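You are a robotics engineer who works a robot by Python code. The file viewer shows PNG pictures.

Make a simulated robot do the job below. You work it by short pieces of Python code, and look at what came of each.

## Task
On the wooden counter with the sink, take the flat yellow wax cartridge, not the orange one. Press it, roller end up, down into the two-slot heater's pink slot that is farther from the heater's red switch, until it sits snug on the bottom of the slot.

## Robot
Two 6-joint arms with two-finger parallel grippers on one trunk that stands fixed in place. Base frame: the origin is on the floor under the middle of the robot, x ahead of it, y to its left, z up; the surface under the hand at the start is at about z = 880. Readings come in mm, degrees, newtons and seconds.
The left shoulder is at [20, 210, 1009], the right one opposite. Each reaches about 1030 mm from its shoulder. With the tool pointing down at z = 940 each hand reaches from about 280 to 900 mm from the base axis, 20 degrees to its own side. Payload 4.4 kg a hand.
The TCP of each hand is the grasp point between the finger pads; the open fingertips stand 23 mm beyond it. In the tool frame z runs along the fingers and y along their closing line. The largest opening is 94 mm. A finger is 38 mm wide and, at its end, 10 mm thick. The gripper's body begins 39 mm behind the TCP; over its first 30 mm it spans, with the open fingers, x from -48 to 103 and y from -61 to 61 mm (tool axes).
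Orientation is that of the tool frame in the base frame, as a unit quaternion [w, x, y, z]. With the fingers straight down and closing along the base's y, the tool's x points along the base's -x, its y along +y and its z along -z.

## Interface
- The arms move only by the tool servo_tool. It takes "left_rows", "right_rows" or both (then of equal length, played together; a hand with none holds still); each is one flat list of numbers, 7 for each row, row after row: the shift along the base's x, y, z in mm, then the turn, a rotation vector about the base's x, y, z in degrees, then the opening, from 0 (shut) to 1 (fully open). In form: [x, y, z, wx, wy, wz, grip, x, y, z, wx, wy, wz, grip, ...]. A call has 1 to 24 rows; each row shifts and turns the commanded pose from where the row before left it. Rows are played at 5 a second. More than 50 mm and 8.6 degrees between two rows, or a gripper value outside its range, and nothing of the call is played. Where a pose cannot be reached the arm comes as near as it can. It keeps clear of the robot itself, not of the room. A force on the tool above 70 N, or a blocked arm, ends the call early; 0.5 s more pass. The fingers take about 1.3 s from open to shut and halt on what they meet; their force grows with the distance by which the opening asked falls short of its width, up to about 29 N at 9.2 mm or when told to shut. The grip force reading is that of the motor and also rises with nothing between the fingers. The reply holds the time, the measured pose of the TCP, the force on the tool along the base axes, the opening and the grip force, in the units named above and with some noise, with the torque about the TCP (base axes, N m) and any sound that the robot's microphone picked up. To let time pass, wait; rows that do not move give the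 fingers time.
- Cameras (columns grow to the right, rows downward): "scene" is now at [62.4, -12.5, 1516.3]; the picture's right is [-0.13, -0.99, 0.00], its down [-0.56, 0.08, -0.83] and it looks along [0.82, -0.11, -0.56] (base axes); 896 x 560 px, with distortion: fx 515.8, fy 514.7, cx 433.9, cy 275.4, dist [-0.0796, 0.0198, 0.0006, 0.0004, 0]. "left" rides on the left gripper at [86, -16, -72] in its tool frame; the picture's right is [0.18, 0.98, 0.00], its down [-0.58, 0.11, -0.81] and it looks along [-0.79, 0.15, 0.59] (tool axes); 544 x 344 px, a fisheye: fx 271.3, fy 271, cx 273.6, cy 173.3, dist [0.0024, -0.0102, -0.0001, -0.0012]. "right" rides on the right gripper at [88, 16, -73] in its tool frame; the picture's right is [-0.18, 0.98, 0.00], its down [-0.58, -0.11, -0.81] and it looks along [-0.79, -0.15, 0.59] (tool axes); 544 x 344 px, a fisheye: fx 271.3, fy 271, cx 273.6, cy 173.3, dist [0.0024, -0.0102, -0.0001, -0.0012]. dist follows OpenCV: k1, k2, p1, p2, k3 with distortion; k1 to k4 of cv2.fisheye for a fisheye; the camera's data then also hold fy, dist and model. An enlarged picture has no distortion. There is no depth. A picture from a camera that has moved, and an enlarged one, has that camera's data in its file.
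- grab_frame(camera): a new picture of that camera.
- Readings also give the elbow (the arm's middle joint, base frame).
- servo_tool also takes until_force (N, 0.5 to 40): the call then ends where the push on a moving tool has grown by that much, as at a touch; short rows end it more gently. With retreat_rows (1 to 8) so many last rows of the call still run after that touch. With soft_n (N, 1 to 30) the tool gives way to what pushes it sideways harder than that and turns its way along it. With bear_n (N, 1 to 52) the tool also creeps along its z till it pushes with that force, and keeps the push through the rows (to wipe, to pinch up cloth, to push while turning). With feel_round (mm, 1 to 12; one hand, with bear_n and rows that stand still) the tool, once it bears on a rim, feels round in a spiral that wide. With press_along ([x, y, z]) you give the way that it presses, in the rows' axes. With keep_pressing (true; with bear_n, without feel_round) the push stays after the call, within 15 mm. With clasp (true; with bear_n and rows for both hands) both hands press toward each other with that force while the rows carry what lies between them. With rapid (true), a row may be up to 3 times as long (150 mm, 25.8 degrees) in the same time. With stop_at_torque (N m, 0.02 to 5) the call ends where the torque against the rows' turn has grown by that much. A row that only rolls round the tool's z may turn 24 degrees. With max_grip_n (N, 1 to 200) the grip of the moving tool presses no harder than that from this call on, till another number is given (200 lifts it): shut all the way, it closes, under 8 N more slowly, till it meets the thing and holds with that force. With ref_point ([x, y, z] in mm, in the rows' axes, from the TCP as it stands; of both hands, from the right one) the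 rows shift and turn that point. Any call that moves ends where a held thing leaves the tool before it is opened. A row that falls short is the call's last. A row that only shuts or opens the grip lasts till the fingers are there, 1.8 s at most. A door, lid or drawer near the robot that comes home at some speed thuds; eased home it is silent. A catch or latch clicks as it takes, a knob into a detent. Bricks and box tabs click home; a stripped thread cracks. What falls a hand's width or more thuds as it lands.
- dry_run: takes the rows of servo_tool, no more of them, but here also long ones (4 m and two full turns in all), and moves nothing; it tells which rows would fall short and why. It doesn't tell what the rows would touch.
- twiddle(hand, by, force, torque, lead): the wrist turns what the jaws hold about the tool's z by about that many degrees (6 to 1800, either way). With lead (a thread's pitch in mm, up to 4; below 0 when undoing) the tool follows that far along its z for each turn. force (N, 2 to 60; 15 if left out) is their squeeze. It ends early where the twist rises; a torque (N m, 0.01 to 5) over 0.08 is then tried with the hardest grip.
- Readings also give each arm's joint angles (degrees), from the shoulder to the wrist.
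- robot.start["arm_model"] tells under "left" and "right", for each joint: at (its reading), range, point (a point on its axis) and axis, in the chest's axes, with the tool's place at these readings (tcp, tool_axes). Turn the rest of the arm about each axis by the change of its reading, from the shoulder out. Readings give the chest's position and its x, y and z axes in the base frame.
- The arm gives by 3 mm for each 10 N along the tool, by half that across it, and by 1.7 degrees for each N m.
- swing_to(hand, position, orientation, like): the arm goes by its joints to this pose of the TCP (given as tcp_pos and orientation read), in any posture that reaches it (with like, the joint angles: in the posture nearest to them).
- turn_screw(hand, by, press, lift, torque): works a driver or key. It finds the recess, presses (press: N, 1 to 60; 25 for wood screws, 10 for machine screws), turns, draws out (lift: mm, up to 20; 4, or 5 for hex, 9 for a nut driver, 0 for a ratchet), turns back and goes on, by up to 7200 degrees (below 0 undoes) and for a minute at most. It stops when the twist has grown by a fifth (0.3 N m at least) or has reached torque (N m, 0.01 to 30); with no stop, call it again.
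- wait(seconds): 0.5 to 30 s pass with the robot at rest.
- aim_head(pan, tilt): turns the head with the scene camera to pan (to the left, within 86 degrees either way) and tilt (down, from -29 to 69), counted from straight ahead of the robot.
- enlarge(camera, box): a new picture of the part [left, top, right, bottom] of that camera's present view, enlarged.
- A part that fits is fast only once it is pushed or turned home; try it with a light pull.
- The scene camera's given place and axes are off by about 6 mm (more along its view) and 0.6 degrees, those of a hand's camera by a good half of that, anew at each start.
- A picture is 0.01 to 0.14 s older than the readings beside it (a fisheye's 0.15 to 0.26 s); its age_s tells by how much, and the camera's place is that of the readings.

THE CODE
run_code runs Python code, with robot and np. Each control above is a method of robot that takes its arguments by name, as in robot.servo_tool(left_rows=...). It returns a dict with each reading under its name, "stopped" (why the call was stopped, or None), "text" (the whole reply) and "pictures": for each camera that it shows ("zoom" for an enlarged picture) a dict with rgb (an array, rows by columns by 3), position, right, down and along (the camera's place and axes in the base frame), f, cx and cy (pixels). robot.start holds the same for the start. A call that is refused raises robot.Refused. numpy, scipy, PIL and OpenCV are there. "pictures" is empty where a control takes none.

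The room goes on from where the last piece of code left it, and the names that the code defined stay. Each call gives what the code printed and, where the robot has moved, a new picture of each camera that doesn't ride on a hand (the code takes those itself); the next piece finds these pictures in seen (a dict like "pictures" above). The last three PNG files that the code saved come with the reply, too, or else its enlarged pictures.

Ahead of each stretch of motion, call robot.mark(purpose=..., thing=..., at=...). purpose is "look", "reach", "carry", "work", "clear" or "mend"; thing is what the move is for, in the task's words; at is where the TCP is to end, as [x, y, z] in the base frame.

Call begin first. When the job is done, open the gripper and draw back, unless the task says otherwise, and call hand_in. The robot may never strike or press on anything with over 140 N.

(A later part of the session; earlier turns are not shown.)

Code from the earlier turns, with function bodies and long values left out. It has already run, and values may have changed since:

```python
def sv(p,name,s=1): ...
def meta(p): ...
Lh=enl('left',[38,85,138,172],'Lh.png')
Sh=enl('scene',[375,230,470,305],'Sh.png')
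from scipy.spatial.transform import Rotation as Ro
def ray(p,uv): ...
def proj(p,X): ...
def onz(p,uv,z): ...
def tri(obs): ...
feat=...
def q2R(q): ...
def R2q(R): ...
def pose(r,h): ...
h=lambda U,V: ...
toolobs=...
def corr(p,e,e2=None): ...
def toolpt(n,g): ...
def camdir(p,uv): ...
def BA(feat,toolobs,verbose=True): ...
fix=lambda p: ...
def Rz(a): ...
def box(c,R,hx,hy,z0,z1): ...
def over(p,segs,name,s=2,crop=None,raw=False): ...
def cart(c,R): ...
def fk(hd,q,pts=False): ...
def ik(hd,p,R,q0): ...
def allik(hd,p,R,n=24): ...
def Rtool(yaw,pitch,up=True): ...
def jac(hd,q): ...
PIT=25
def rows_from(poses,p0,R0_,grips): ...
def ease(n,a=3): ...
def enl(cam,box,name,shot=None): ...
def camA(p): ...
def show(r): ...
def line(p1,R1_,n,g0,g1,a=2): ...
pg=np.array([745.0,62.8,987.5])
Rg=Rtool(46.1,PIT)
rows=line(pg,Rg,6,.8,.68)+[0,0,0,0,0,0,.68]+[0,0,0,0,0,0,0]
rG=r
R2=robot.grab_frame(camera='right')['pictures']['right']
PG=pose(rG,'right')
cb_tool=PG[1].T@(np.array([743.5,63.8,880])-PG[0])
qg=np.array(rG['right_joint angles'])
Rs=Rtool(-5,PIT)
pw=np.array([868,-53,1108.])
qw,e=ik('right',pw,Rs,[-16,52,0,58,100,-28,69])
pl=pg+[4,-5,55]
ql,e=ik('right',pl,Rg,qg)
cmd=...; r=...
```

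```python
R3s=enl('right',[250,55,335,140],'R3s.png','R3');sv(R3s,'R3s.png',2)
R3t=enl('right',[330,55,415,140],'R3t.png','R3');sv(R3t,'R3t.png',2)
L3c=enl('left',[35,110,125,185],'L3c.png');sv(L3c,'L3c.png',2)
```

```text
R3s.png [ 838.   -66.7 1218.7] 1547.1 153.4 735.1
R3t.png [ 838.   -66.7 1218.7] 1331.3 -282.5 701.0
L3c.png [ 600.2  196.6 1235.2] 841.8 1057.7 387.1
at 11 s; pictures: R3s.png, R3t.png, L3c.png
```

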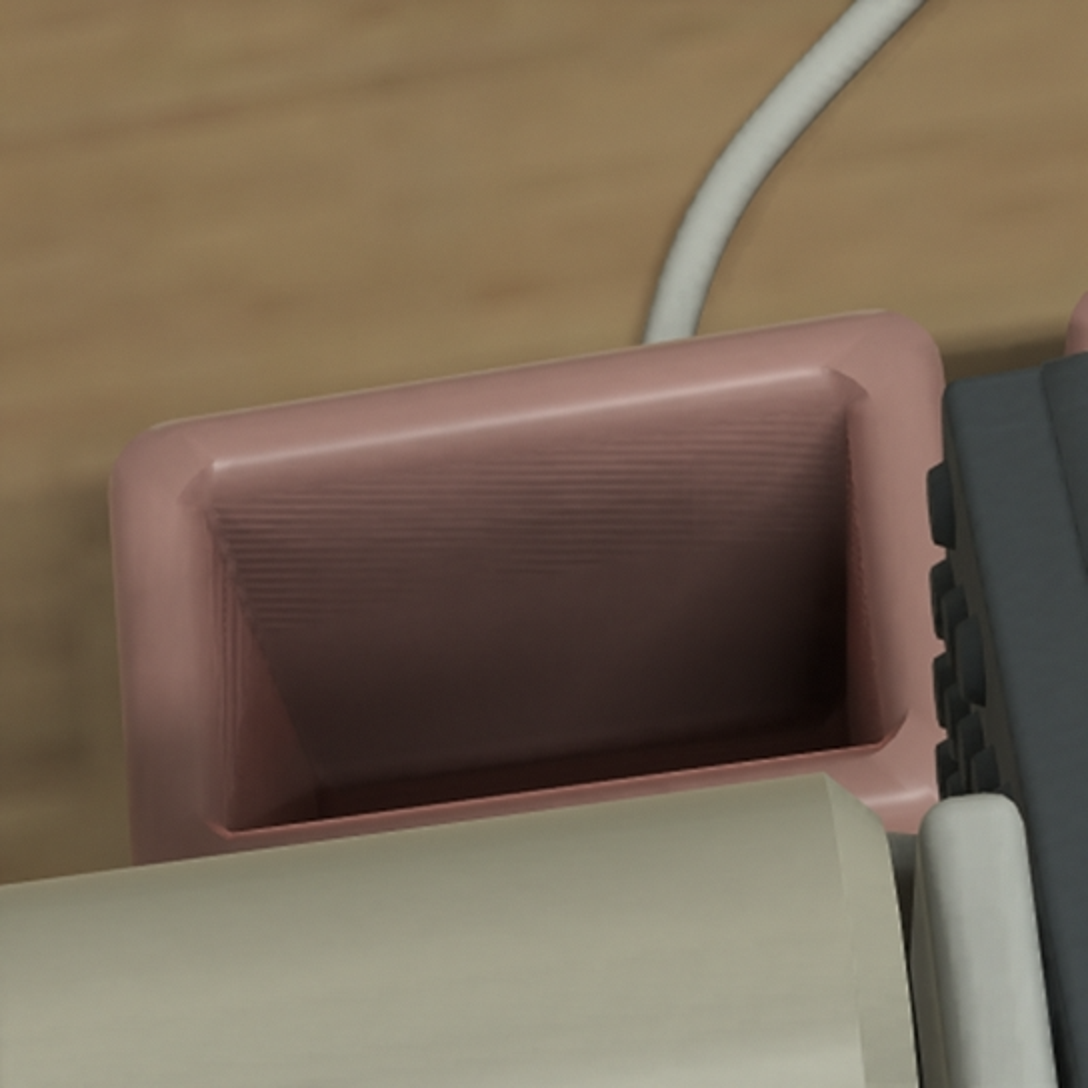

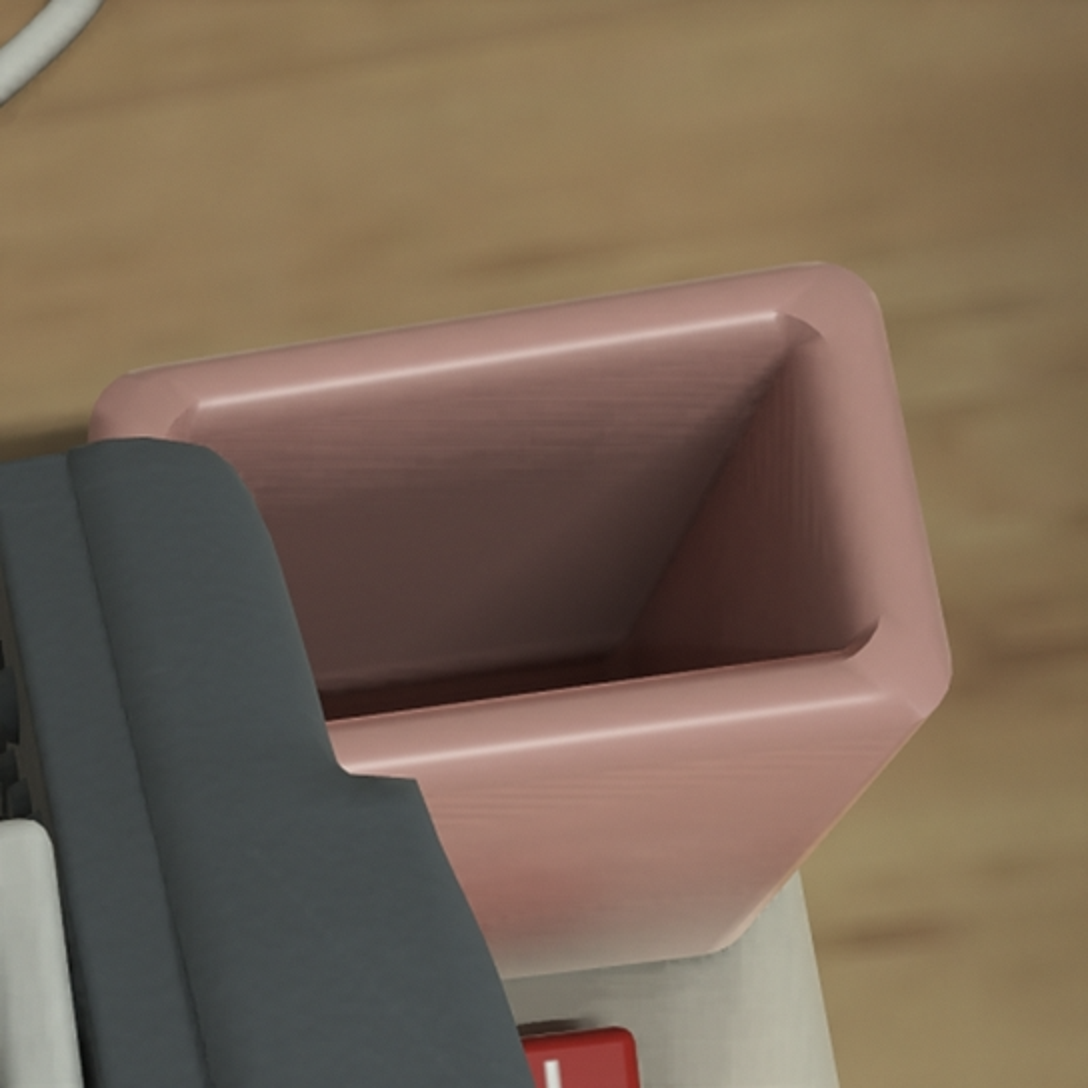

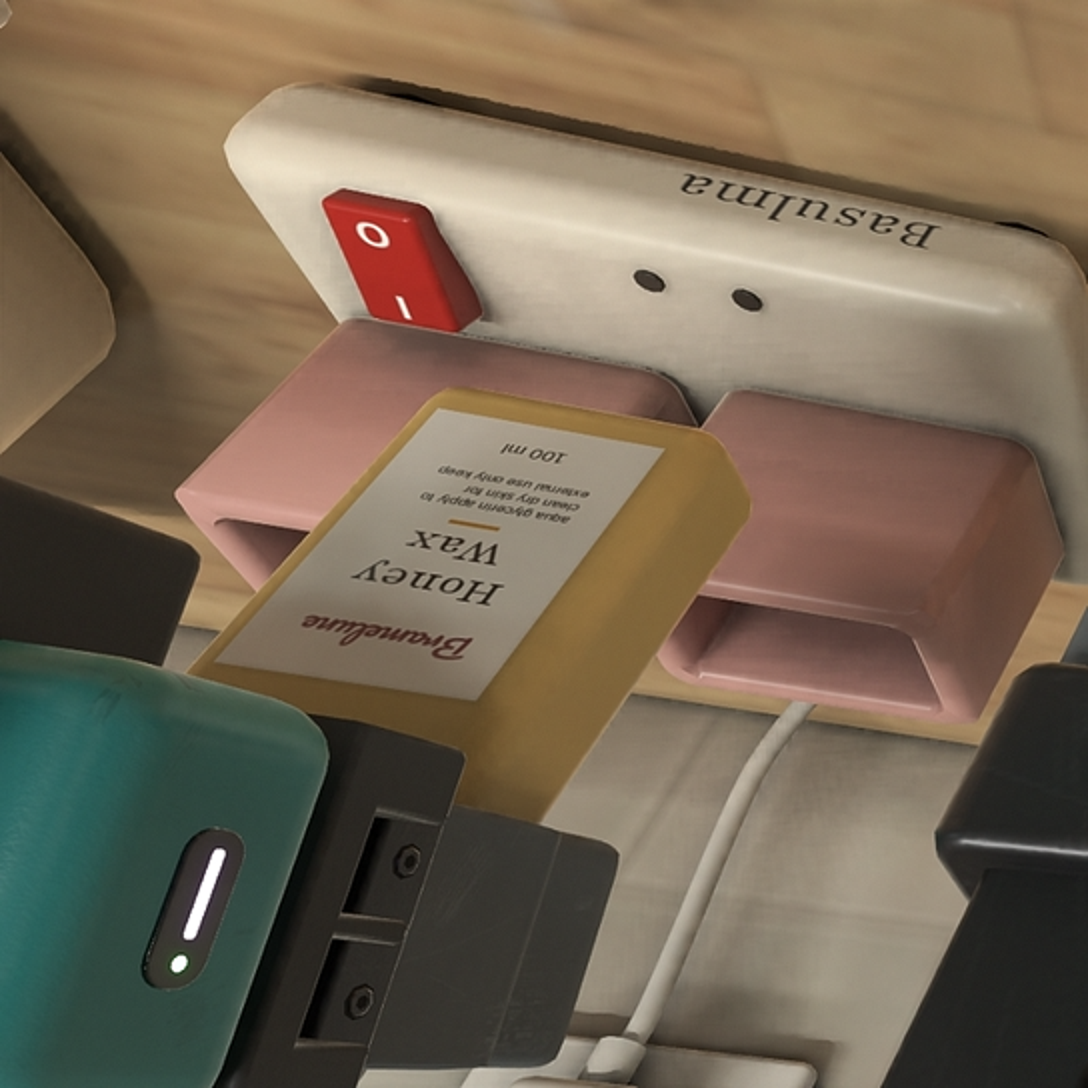

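```python
S3c=enl('scene',[370,225,450,285],'S3c.png')
R3c=enl('right',[205,90,355,220],'R3c.png','R3')
R3b=enl('right',[245,165,335,225],'R3b.png','R3');sv(R3b,'R3b.png',2)
```

```text
S3c.png [  62.5  -12.4 1516.3] 4821.6 671.8 472.9
R3c.png [ 838.   -66.7 1218.7] 927.0 247.4 340.3
R3b.png [ 838.   -66.7 1218.7] 1597.6 171.1 139.8
at 11 s; pictures: S3c.png, R3c.png, R3b.png
```

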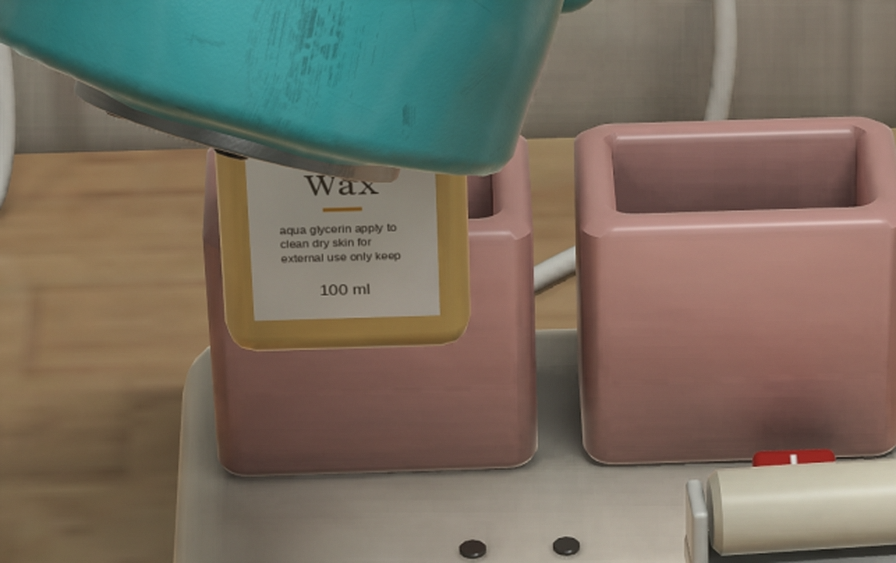

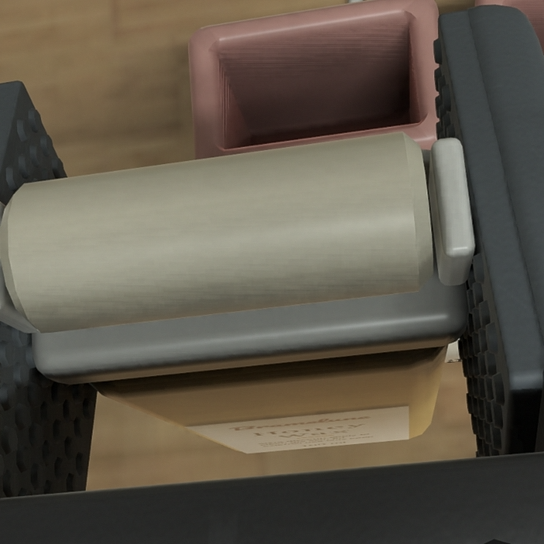

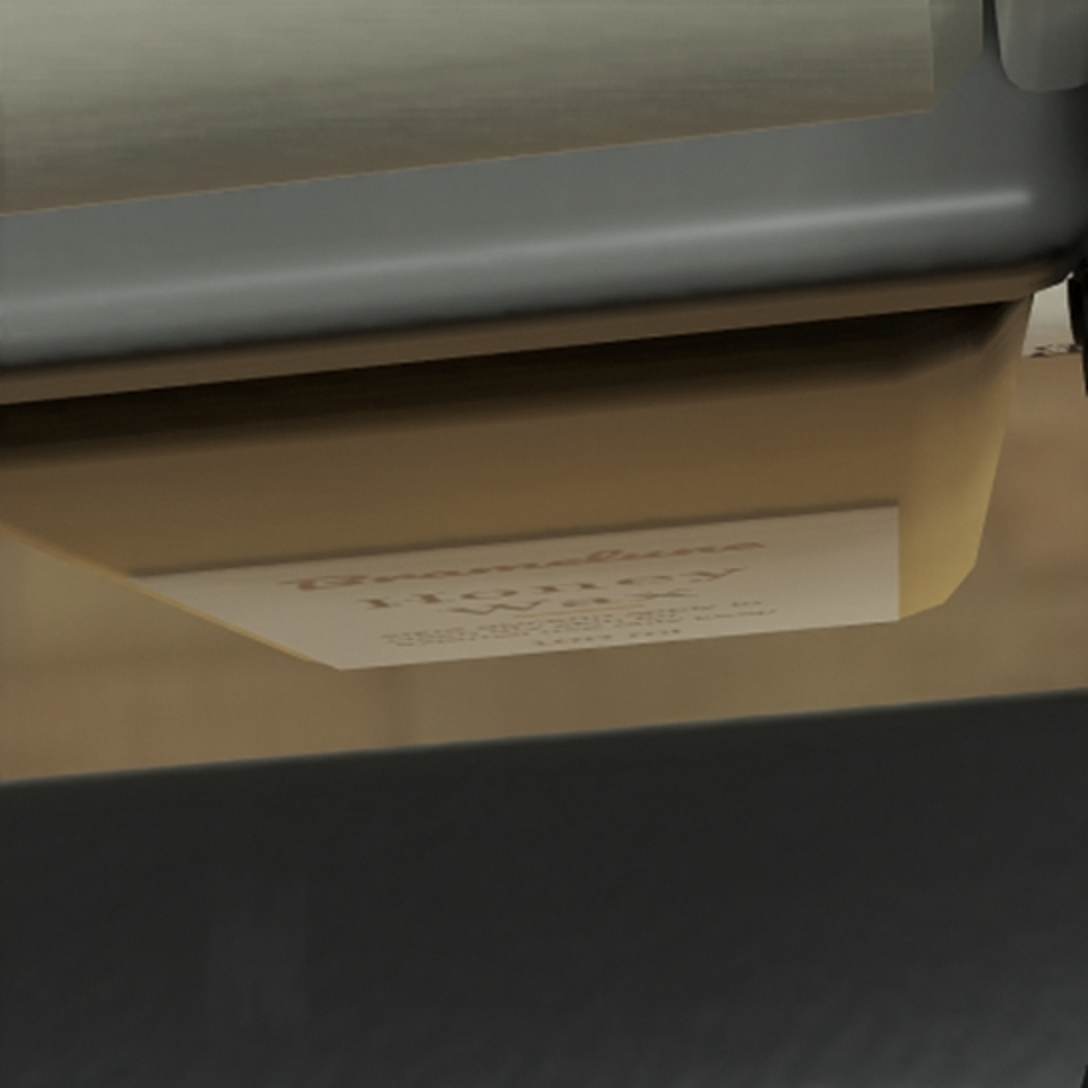

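```python
feat['earR']=feat['earR'][:3]
feat['h_tl']=[(R3b,h(132,578)),(L3c,h(476,701))]
feat['h_tr']=[(R3b,h(898,505)),(L3c,h(214,662))]
feat['h_bl']=[(R3b,h(341,670)),(L3c,h(664,448)),(S3c,(254,321))]
feat['h_br']=[(R3b,h(899,619)),(L3c,h(437,408)),(S3c,(440,315))]
feat['L_far_l']=[(R3s,h(216,464)),(Sh,(193,82))]
feat['L_far_r']=[(R3s,h(823,371)),(Sh,(385,75)),(L3c,h(703,675))]
feat['R_far_l']=[(R3t,h(199,407)),(Sh,(488,72))]
feat['R_far_r']=[(R3t,h(777,314)),(Sh,(680,65)),(Lh,(148,381))]
feat['Rslot_front_right_notch'].append((R3t,h(893,696)))
E,Sx,g,X=BA(feat,toolobs)
H=np.array([X[k] for k in('h_tl','h_tr','h_bl','h_br')]);up=H[0]+H[1]-H[2]-H[3];lf=H[0]+H[2]-H[1]-H[3]
print('up',up/np.linalg.norm(up)*57.3,np.linalg.norm(up)/2,'yaw',np.degrees(np.arctan2(lf[1],lf[0]))-90,np.linalg.norm(lf)/2,(H[2]+H[3])/2)
d=X['L_far_l']+X['L_far_r']-X['R_far_l']-X['R_far_r'];print(np.degrees(np.arctan2(d[1],d[0]))-90,np.linalg.norm(d)/2)
```

```text
{'S': array([-6.49, -2.48, -0.62, -0.35,  0.13,  0.3 ]), 'L': array([-1.98,  2.91, -9.18,  0.23, -0.04, -0.3 ]), 'R': array([-0.55,  0.35,  2.71, -0.14, -0.  , -0.39])} {'L0': array([-0.06,  0.07, -0.06,  0.02, -0.  , -0.02]), 'R0': array([-0.71, -0.01,  0.29,  0.03, -0.13,  0.09]), 'R1': array([ 0.65, -0.31, -0.27,  0.01,  0.17, -0.21]), 'R3': array([-0.  ,  0.34,  0.02, -0.06, -0.01,  0.01]), 'S0': array([-0., -0., -0., -0.,  0.,  0.])} [ 26.83  39.52  21.72 -48.34  18.66  23.01  48.02]
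led1 [902.41 -78.29 919.22] [-0.08 -0.03  0.14 -0.02  0.09  0.16  0.06  0.35]
led2 [900.44 -98.16 919.5 ] [ 0.01  0.17  0.05  0.1   0.14  0.27 -0.03  0.27]
swI [ 910.48 -149.01  929.35] [-0.03 -0.3   0.14  0.09  0.05  0.24 -0.4   0.67]
Rslot_front_right_notch [ 927.98 -171.92  976.28] [-0.22  0.1  -0.25 -0.37  0.    0.2  -0.01 -0.24]
Rslot_front_left_notch [ 931.32 -108.93  977.84] [-0.33  0.27 -0.18  0.4  -0.22 -0.12]
Lslot_front_right_notch [934.06 -92.29 976.49] [ 0.54  0.1   0.14  0.27  0.32 -0.14]
Lslot_front_left_notch [941.03 -29.68 975.53] [-0.01  0.05 -0.02  0.04]
potO [796.54 106.23 903.9 ] [-0.08  0.1  -0.1   0.09]
potLED [801.82 105.44 943.03] [-0.    0.11 -0.06 -0.07  0.04 -0.17]
label_tl [722.96  67.3  949.57] [ 0.01 -0.22 -0.14 -0.5  -0.08 -0.29]
label_tr [748.91  42.58 948.48] [ 0.09 -0.05 -0.1  -0.11 -0.13 -0.16]
label_bl [722.97  67.75 888.64] [ 0.2  -0.12 -0.17 -0.37 -0.23 -0.45]
label_br [748.99  42.85 888.45] [ 0.38  0.32  0.35  0.2   0.08 -0.13]
earL [ 723.64   76.04 1008.99] [-0.09  0.15 -0.04  0.16 -0.03  0.34]
earR [ 757.73   43.56 1008.68] [-0.32  0.38  0.19 -0.07  0.18  0.43]
h_tl [ 857.38  -33.37 1069.43] [0.02 0.01 0.02 0.01]
h_tr [ 854.44  -69.1  1069.41] [-0.11 -0.08 -0.11 -0.07]
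h_bl [ 856.89  -33.18 1009.87] [-0.02 -0.02  0.1  -0.43  0.05 -0.43]
h_br [ 854.1   -69.17 1009.74] [-0.1  -0.    0.09 -0.4   0.14 -0.41]
L_far_l [977.   -38.39 977.85] [ 0.36  0.   -0.36 -0.06]
L_far_r [971.68 -90.05 979.03] [-0.41 -0.11  0.2   0.14 -0.19 -0.  ]
R_far_l [ 969.45 -118.86  978.81] [ 0.49 -0.11 -0.48  0.12]
R_far_r [ 965.98 -171.    978.16] [-0.13  0.06  0.14 -0.3   0.06 -0.2 ]
[ 0.02  0.21 -0.09  0.25 -0.2   0.17  0.44  0.29  0.03 -0.05  0.22  0.44
  0.07 -0.01 -0.21 -0.14 -0.11 -0.15  0.12  0.04 -0.44  0.07 -0.41 -0.38
  0.03  0.42  0.33  0.28  0.27 -0.04  0.48 -0.15 -0.05  0.3   0.03 -0.19
  0.45 -0.91 -0.01 -0.11  0.01  0.16  0.16 -0.09 -0.1  -0.27 -0.31 -0.46
  0.03  0.01  0.74  0.04]
up [ 0.4  -0.06 57.3 ] 59.61249314189465 yaw -4.5713009183039475 35.97077292213419 [ 855.49  -51.17 1009.81]
-4.695728026431283 80.98149414584717
at 11 s; pictures: none, as the robot has not moved
```

```python
ys=-4.7;A=Rz(ys);c0=np.array([960,-63,0.])
loc=lambda P:(np.array(P)-c0)@A
q=fix(R3s)
for n,uv,z in [('outL',(113,520),974),('outL2',(125,740),974),('outR',(944,380),974),('outFar',(300,399),976),('outFar2',(800,322),976),('inNear',(300,821),975.5),('inNear2',(800,756),975.5),('cornerFL',(212,515),973),('cornerFR',(848,410),973),('floorL',(320,790),920),('floorR',(845,718),920),('floorL',(320,790),925),('floorR',(845,718),925)]:
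    print(n,loc(onz(q,h(*uv),z)))
q=fix(R3t)
for n,uv,z in [('R outR',(915,480),974),('R outL',(89,432),974),('R base front',(600,967),918),('R corner',(792,355),973),('R floor',(612,652),920),('R inNear',(600,683),975.5),('R outFar',(500,311),976)]:
    print(n,loc(onz(q,h(*uv),z)))
print('label bottom',loc((H[2]+H[3])/2))
cs=c0+A@[-1.5,0,0]
seg=[box(cs,A,13,25,920,974),box(cs,A,22,36,918,974)]
over(R3s,seg,'a.png');over(Sh,seg,'b.png',3,crop=[140,50,460,360]);over(Lh,seg,'c.png',4,crop=[260,260,500,450])
```

```text
outL [ 13.32  35.55 974.  ]
outL2 [ -7.12  35.78 974.  ]
outR [ 14.39 -35.6  974.  ]
outFar [ 20.73  18.16 976.  ]
outFar2 [ 20.52 -24.36 976.  ]
inNear [-17.26  21.07 975.5 ]
inNear2 [-17.6  -20.38 975.5 ]
cornerFL [ 12.92  27.01 973.  ]
cornerFR [ 13.58 -27.6  973.  ]
floorL [  9.83  26.53 920.  ]
floorR [  9.71 -27.   920.  ]
floorL [  7.62  25.87 925.  ]
floorR [  7.5  -26.76 925.  ]
R outR [  -1.37 -117.46  974.  ]
R outL [ 16.01 -45.82 974.  ]
R base front [ -25.69 -100.12  918.  ]
R corner [  13.32 -109.61  973.  ]
R floor [  10.11 -106.36  920.  ]
R inNear [-17.36 -87.32 975.5 ]
R outFar [ 20.66 -84.04 976.  ]
label bottom [-105.13    3.23 1009.81]
at 11 s; pictures: a.png, b.png, c.png
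```

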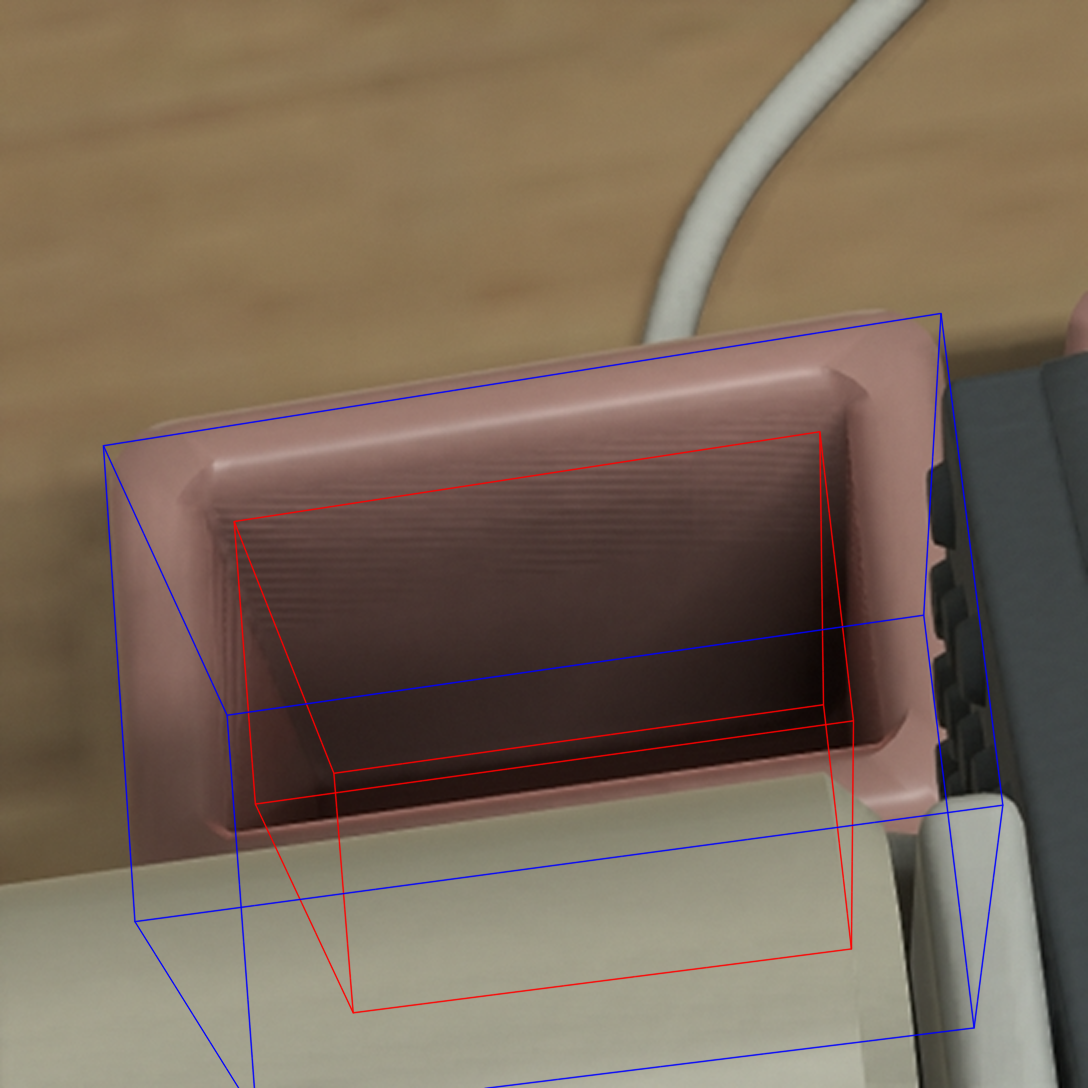

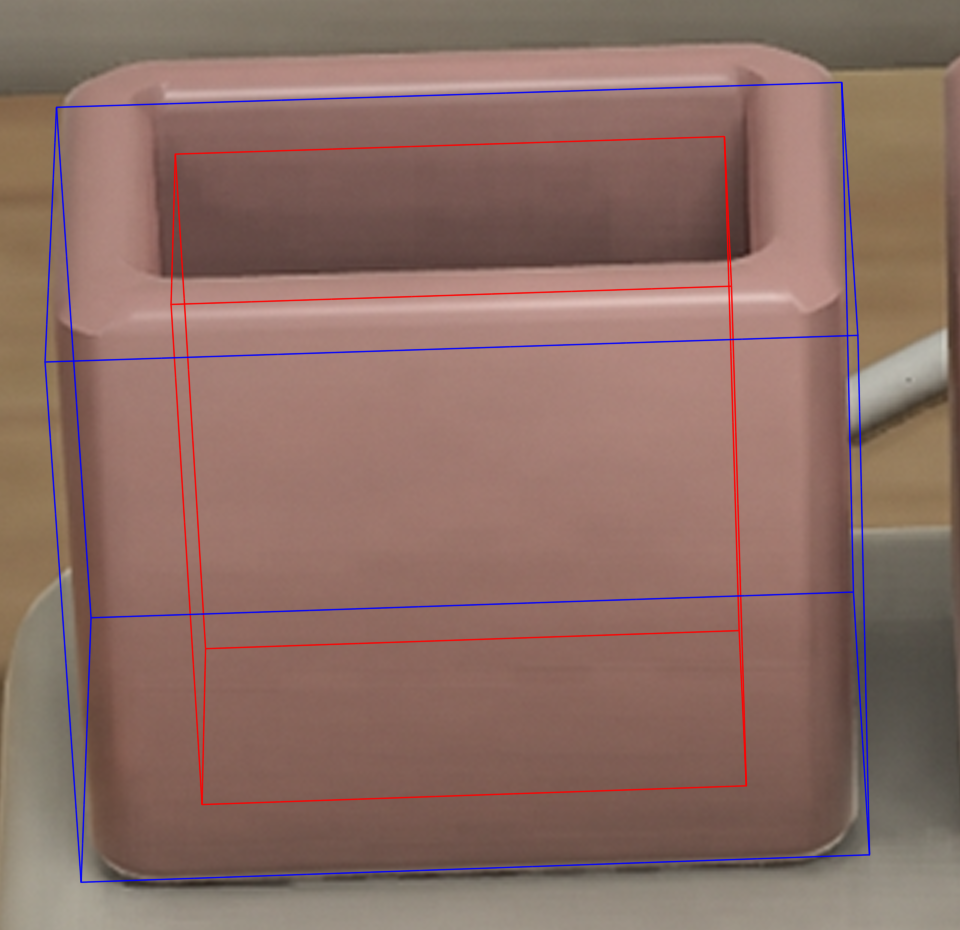

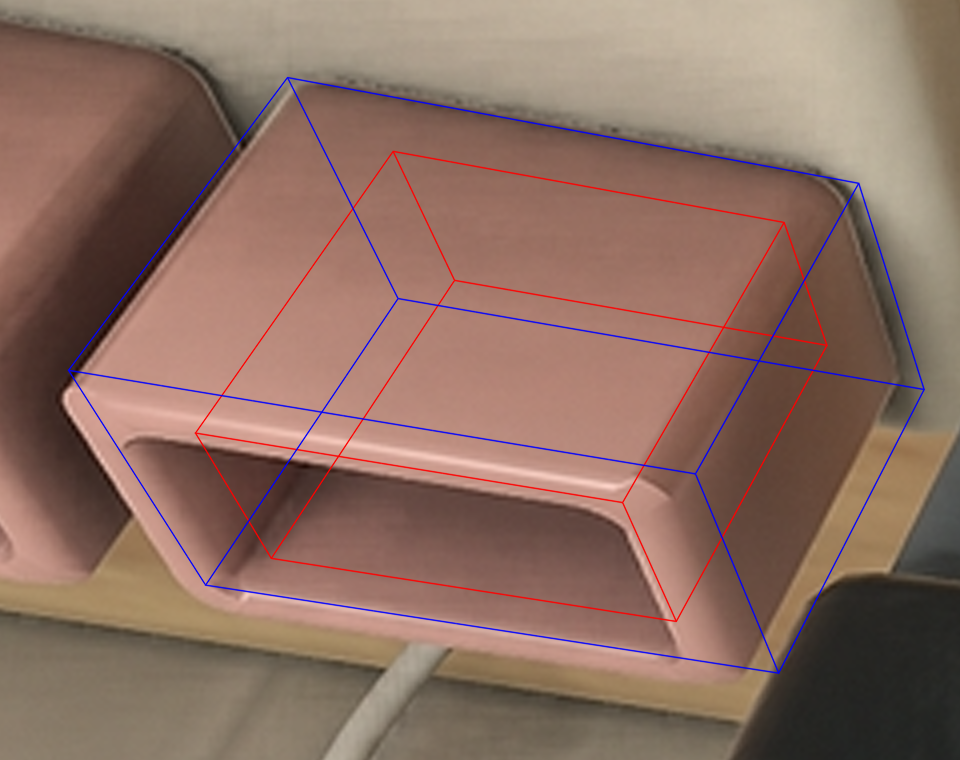

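```python
ph=pw+A@[90.4,-3.4,0];ph[2]=1091.5
ss=ease(7,2.5)
poses=[(np.r_[(pw+(ph-pw)*s)[:2],pw[2]+(ph[2]-pw[2])*s**2.5],Rs) for s in ss]
rows=rows_from(poses,*cmd,[0]*7)
dr=robot.dry_run(right_rows=rows+[0,0,-20,0,0,0,0]*4)['text'];print(dr)
qq,e=ik('right',np.r_[ph[:2],1020],Rs,qw);print(qq,e,fk('right',qq,True)[2][5])
if 'every row' in dr:
    r=robot.servo_tool(right_rows=rows);show(r);cmd=(ph.copy(),Rs.copy());rH=r
    R4b=enl('right',[225,140,355,235],'R4b.png','R4');sv(R4b,'R4b.png',2)
    L4=enl('left',[65,115,135,185],'L4.png');sv(L4,'L4.png',2)
    S4=enl('scene',[370,225,450,285],'S4.png')
```

```text
every row is in reach
[-11.29  66.9    0.    38.01 109.77 -24.61  56.62] 1.9609670953125288e-13 [ 798.02  -49.81 1094.82]
{'stopped': None, 't': 12.5, 'right_tcp_pos': [957.8, -62.8, 1090.0], 'right_orientation': [0.021, 0.843, -0.036, 0.537], 'right_ft_force': [-0.1, 0.4, -1.9], 'right_torque': [-0.03, 0.01, -0.02], 'right_grip_width': 49.7, 'right_finger_force': 29.0, 'right_joint angles': [-12.0, 64.3, 0.0, 34.0, 121.7, -27.9, 43.6], 'right_elbow': [449.4, -183.2, 1192.8]}
right joints allow a turn about the tool's z of: [130.0, -210.0]
R4b.png [ 926.3  -78.  1203.2] 1090.3 200.4 211.0
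L4.png [ 600.2  196.6 1235.2] 1258.4 1249.5 412.2
S4.png [  62.5  -12.4 1516.3] 4821.6 671.8 472.9
at 12 s; pictures: scene, R4b.png, L4.png, S4.png
```

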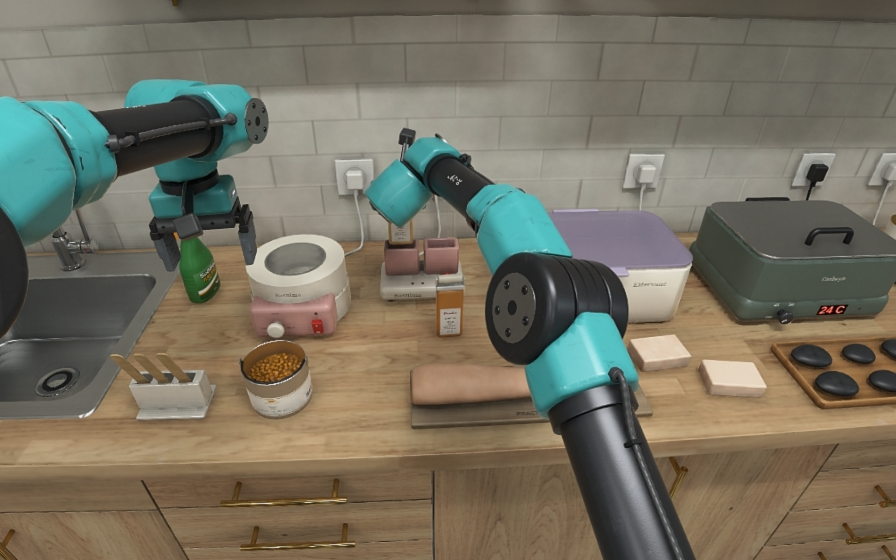

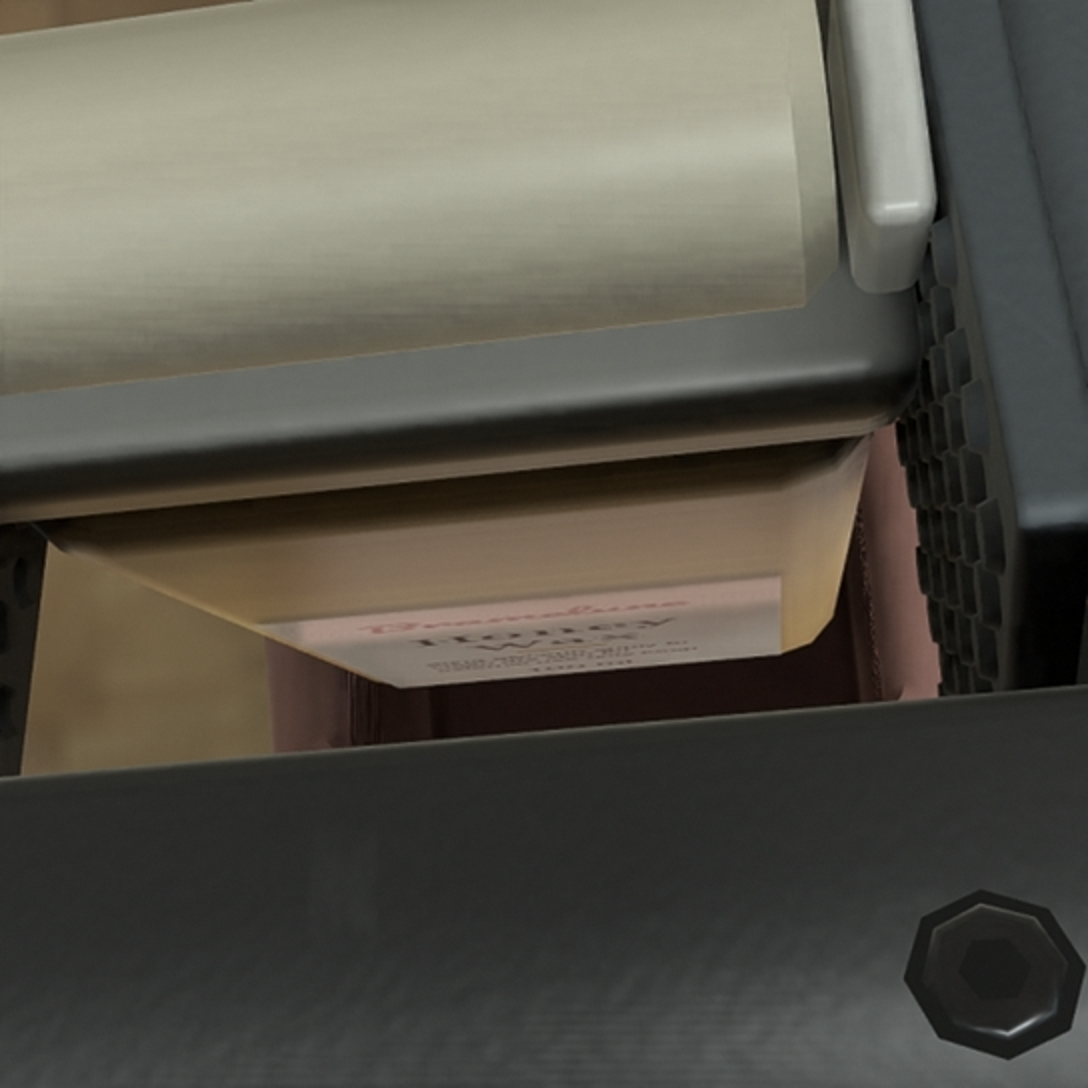

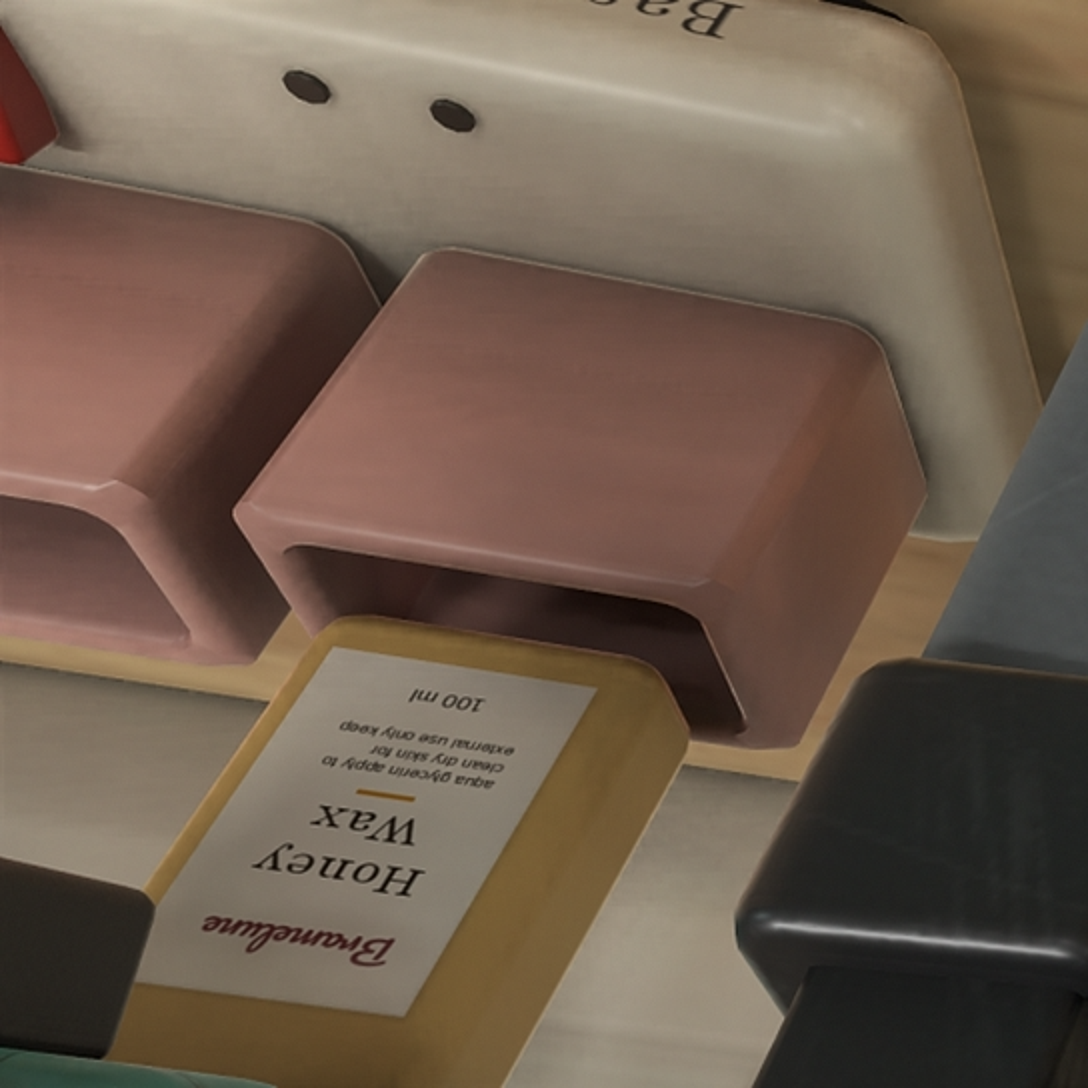

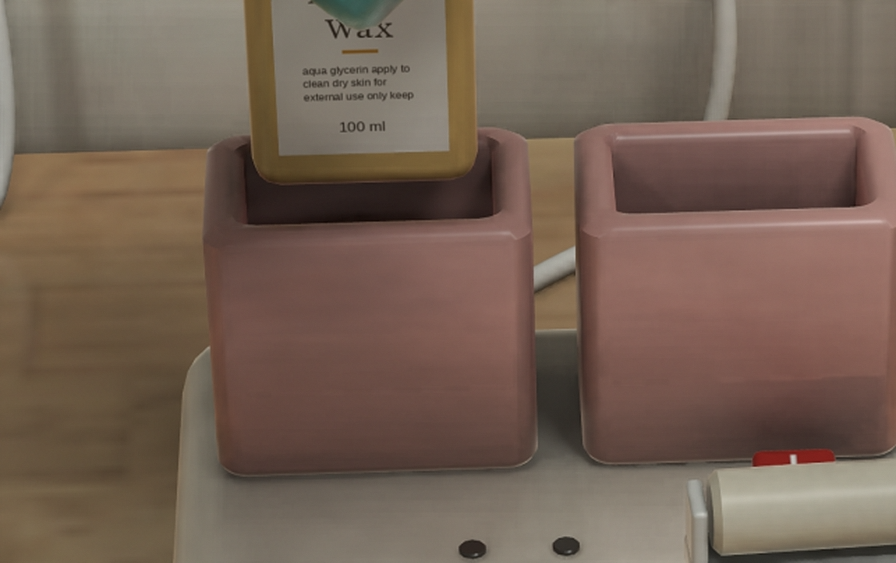

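```python
bl=tri([(fix(S4),(279,155.5)),(fix(L4),h(599,688))]);br=tri([(fix(S4),(449,151)),(fix(L4),h(332,647))]);print(loc(bl[0]),bl[1],loc(br[0]),br[1],loc((bl[0]+br[0])/2))
q=fix(R4b);zb=(bl[0][2]+br[0][2])/2
for n,uv,z in [('bl',(399,688),zb),('br',(781,653),zb),('outL',(272,720),974),('inL',(350,710),974),('inR',(880,670),974),('nearcornerR',(897,694),977),('nearcornerL',(335,745),977),('floorL',(432,710),918)]: print(n,loc(onz(q,h(*uv),z)))
```

```text
[-13.04  18.15 993.01] [0.14 0.14] [-13.67 -17.93 993.33] [0.28 0.28] [-13.36   0.11 993.17]
bl [-15.44  17.81 993.17]
br [-15.32 -18.55 993.17]
outL [-16.08  34.83 974.  ]
inL [-15.75  26.39 974.  ]
inR [-16.36 -28.37 974.  ]
nearcornerR [-19.08 -29.59 977.  ]
nearcornerL [-19.42  27.65 977.  ]
floorL [-12.63  26.2  918.  ]
at 12 s; pictures: none, as the robot has not moved
```

```python
robot.mark(purpose='work',thing='press the yellow wax cartridge down into the pink slot farther from the red switch',at=[956.5,-63.3,1024.])
dxy=A@[-1.3,-.4,0]
dz=[2,4]+[5]*9+[4,3,2,2,2,2,2,2]
rows=[]
for i,d in enumerate(dz): rows+=[float(dxy[0])*(i==0),float(dxy[1])*(i==0),-d,0,0,0,0]
r=robot.servo_tool(right_rows=rows,until_force=8);show(r)
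R5b=enl('right',[225,140,355,235],'R5b.png','R5')
L5=enl('left',[65,115,135,185],'L5.png');sv(L5,'L5.png',2)
```

```text
{'stopped': "stopped in row 18 (right hand): the force on the tool changed by as much as was asked; the commanded pose now lies on the row's line, as far along as the tool got", 't': 16.6, 'right_tcp_pos': [957.5, -63.1, 1031.4], 'right_orientation': [0.021, 0.842, -0.035, 0.538], 'right_ft_force': [0.1, -0.5, 0.4], 'right_torque': [-0.05, -0.04, -0.02], 'right_grip_width': 49.7, 'right_finger_force': 29.1, 'right_joint angles': [-11.4, 66.2, 0.0, 38.0, 111.4, -24.7, 54.9], 'right_elbow': [455.2, -181.4, 1178.8]}
right joints allow a turn about the tool's z of: [110.0, -220.0]
stopped in row 18 (right hand): the force on the tool changed by as much as was asked; the commanded pose now lies on the row's line, as far along as the tool got
R5b.png [ 924.6  -77.5 1141.4] 1090.3 200.4 211.0
L5.png [ 600.2  196.5 1235.2] 1258.4 1249.5 412.2
at 17 s; pictures: scene, R5b.png, L5.png
```

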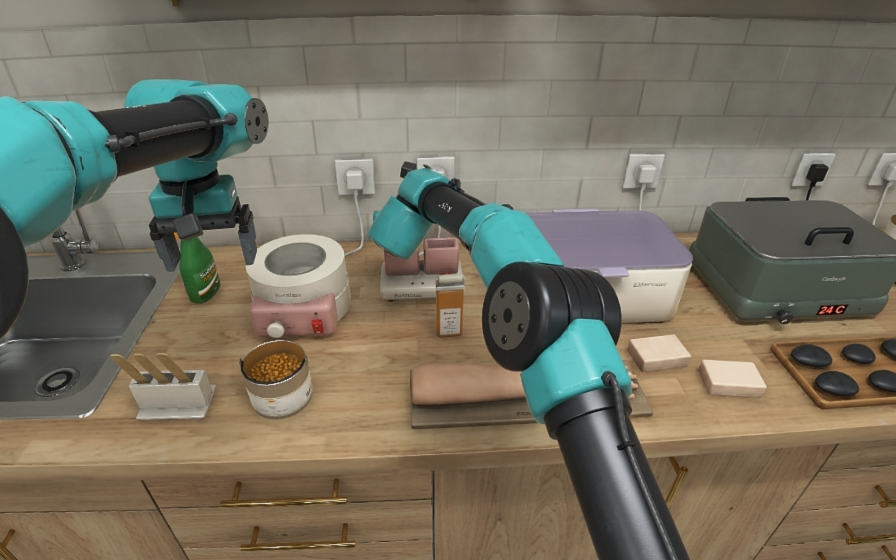

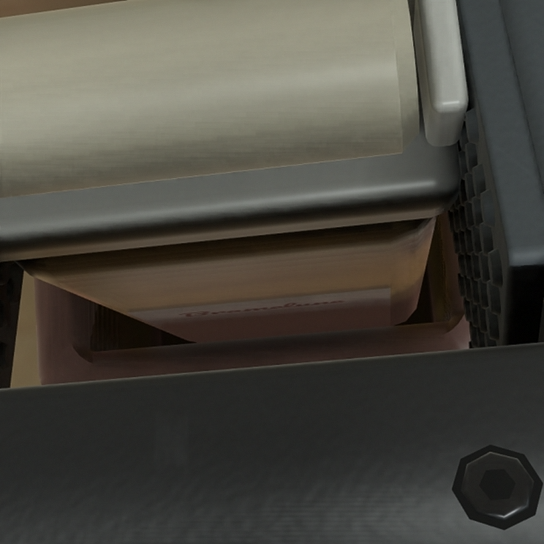

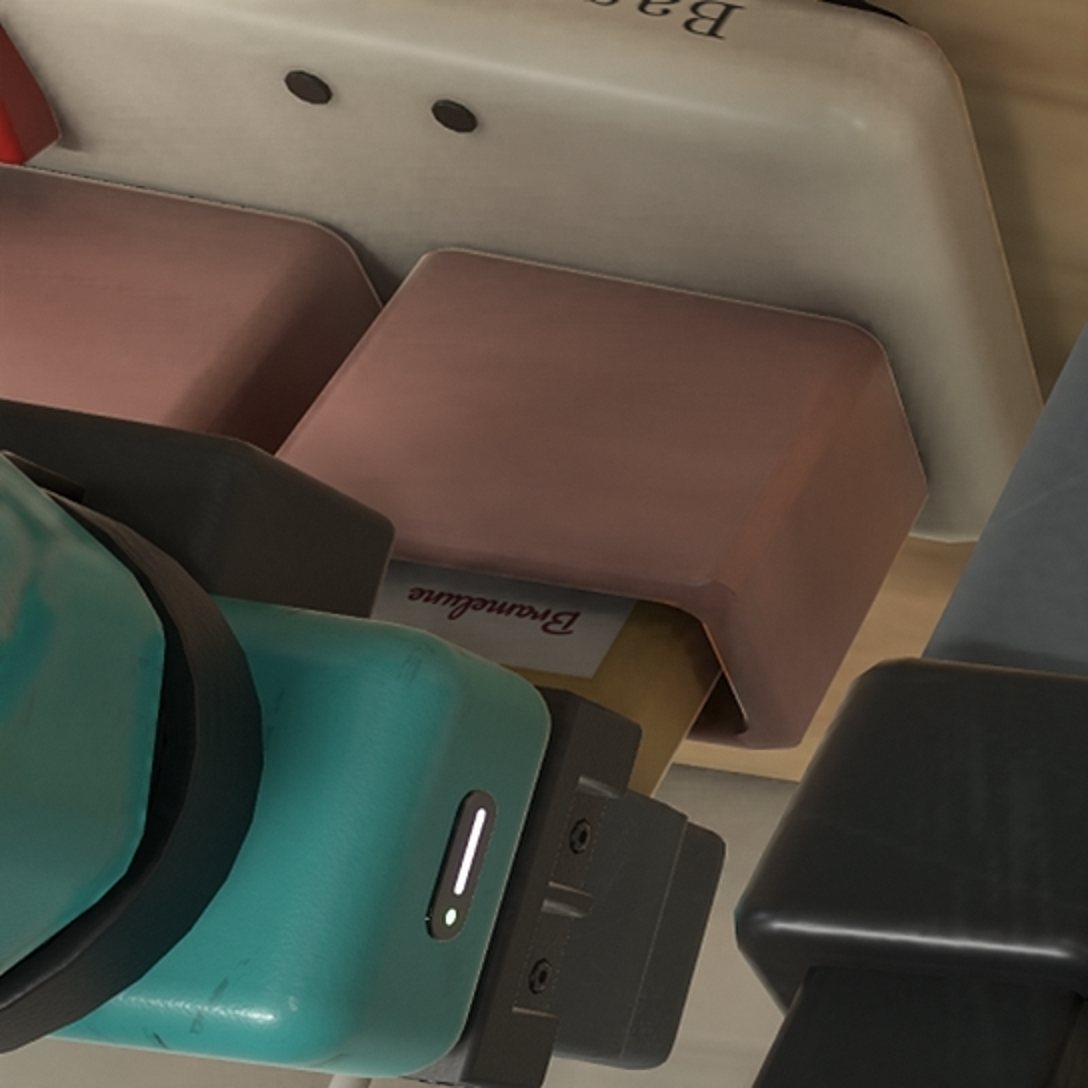

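```python
r=robot.servo_tool(right_rows=[0,0,-1,0,0,0,0]*16,until_force=28);show(r)
R6b=enl('right',[225,140,355,235],'R6b.png','R6')
L6=enl('left',[65,115,135,185],'L6.png');sv(L6,'L6.png',2)
```

```text
{'stopped': "stopped in row 16 (right hand): the force on the tool changed by as much as was asked; the commanded pose now lies on the row's line, as far along as the tool got", 't': 20.4, 'right_tcp_pos': [957.4, -63.0, 1031.3], 'right_orientation': [0.021, 0.842, -0.035, 0.538], 'right_ft_force': [0.4, 1.4, -0.6], 'right_torque': [-0.03, 0.01, -0.02], 'right_grip_width': 49.7, 'right_finger_force': 29.1, 'right_joint angles': [-11.4, 66.1, 0.0, 38.1, 111.2, -24.7, 55.1], 'right_elbow': [454.9, -181.8, 1183.0]}
right joints allow a turn about the tool's z of: [110.0, -220.0]
stopped in row 16 (right hand): the force on the tool changed by as much as was asked; the commanded pose now lies on the row's line, as far along as the tool got
R6b.png [ 924.4  -77.4 1141.4] 1090.3 200.4 211.0
L6.png [ 600.2  196.6 1235.2] 1258.4 1249.5 412.2
at 20 s; pictures: scene, R6b.png, L6.png
```

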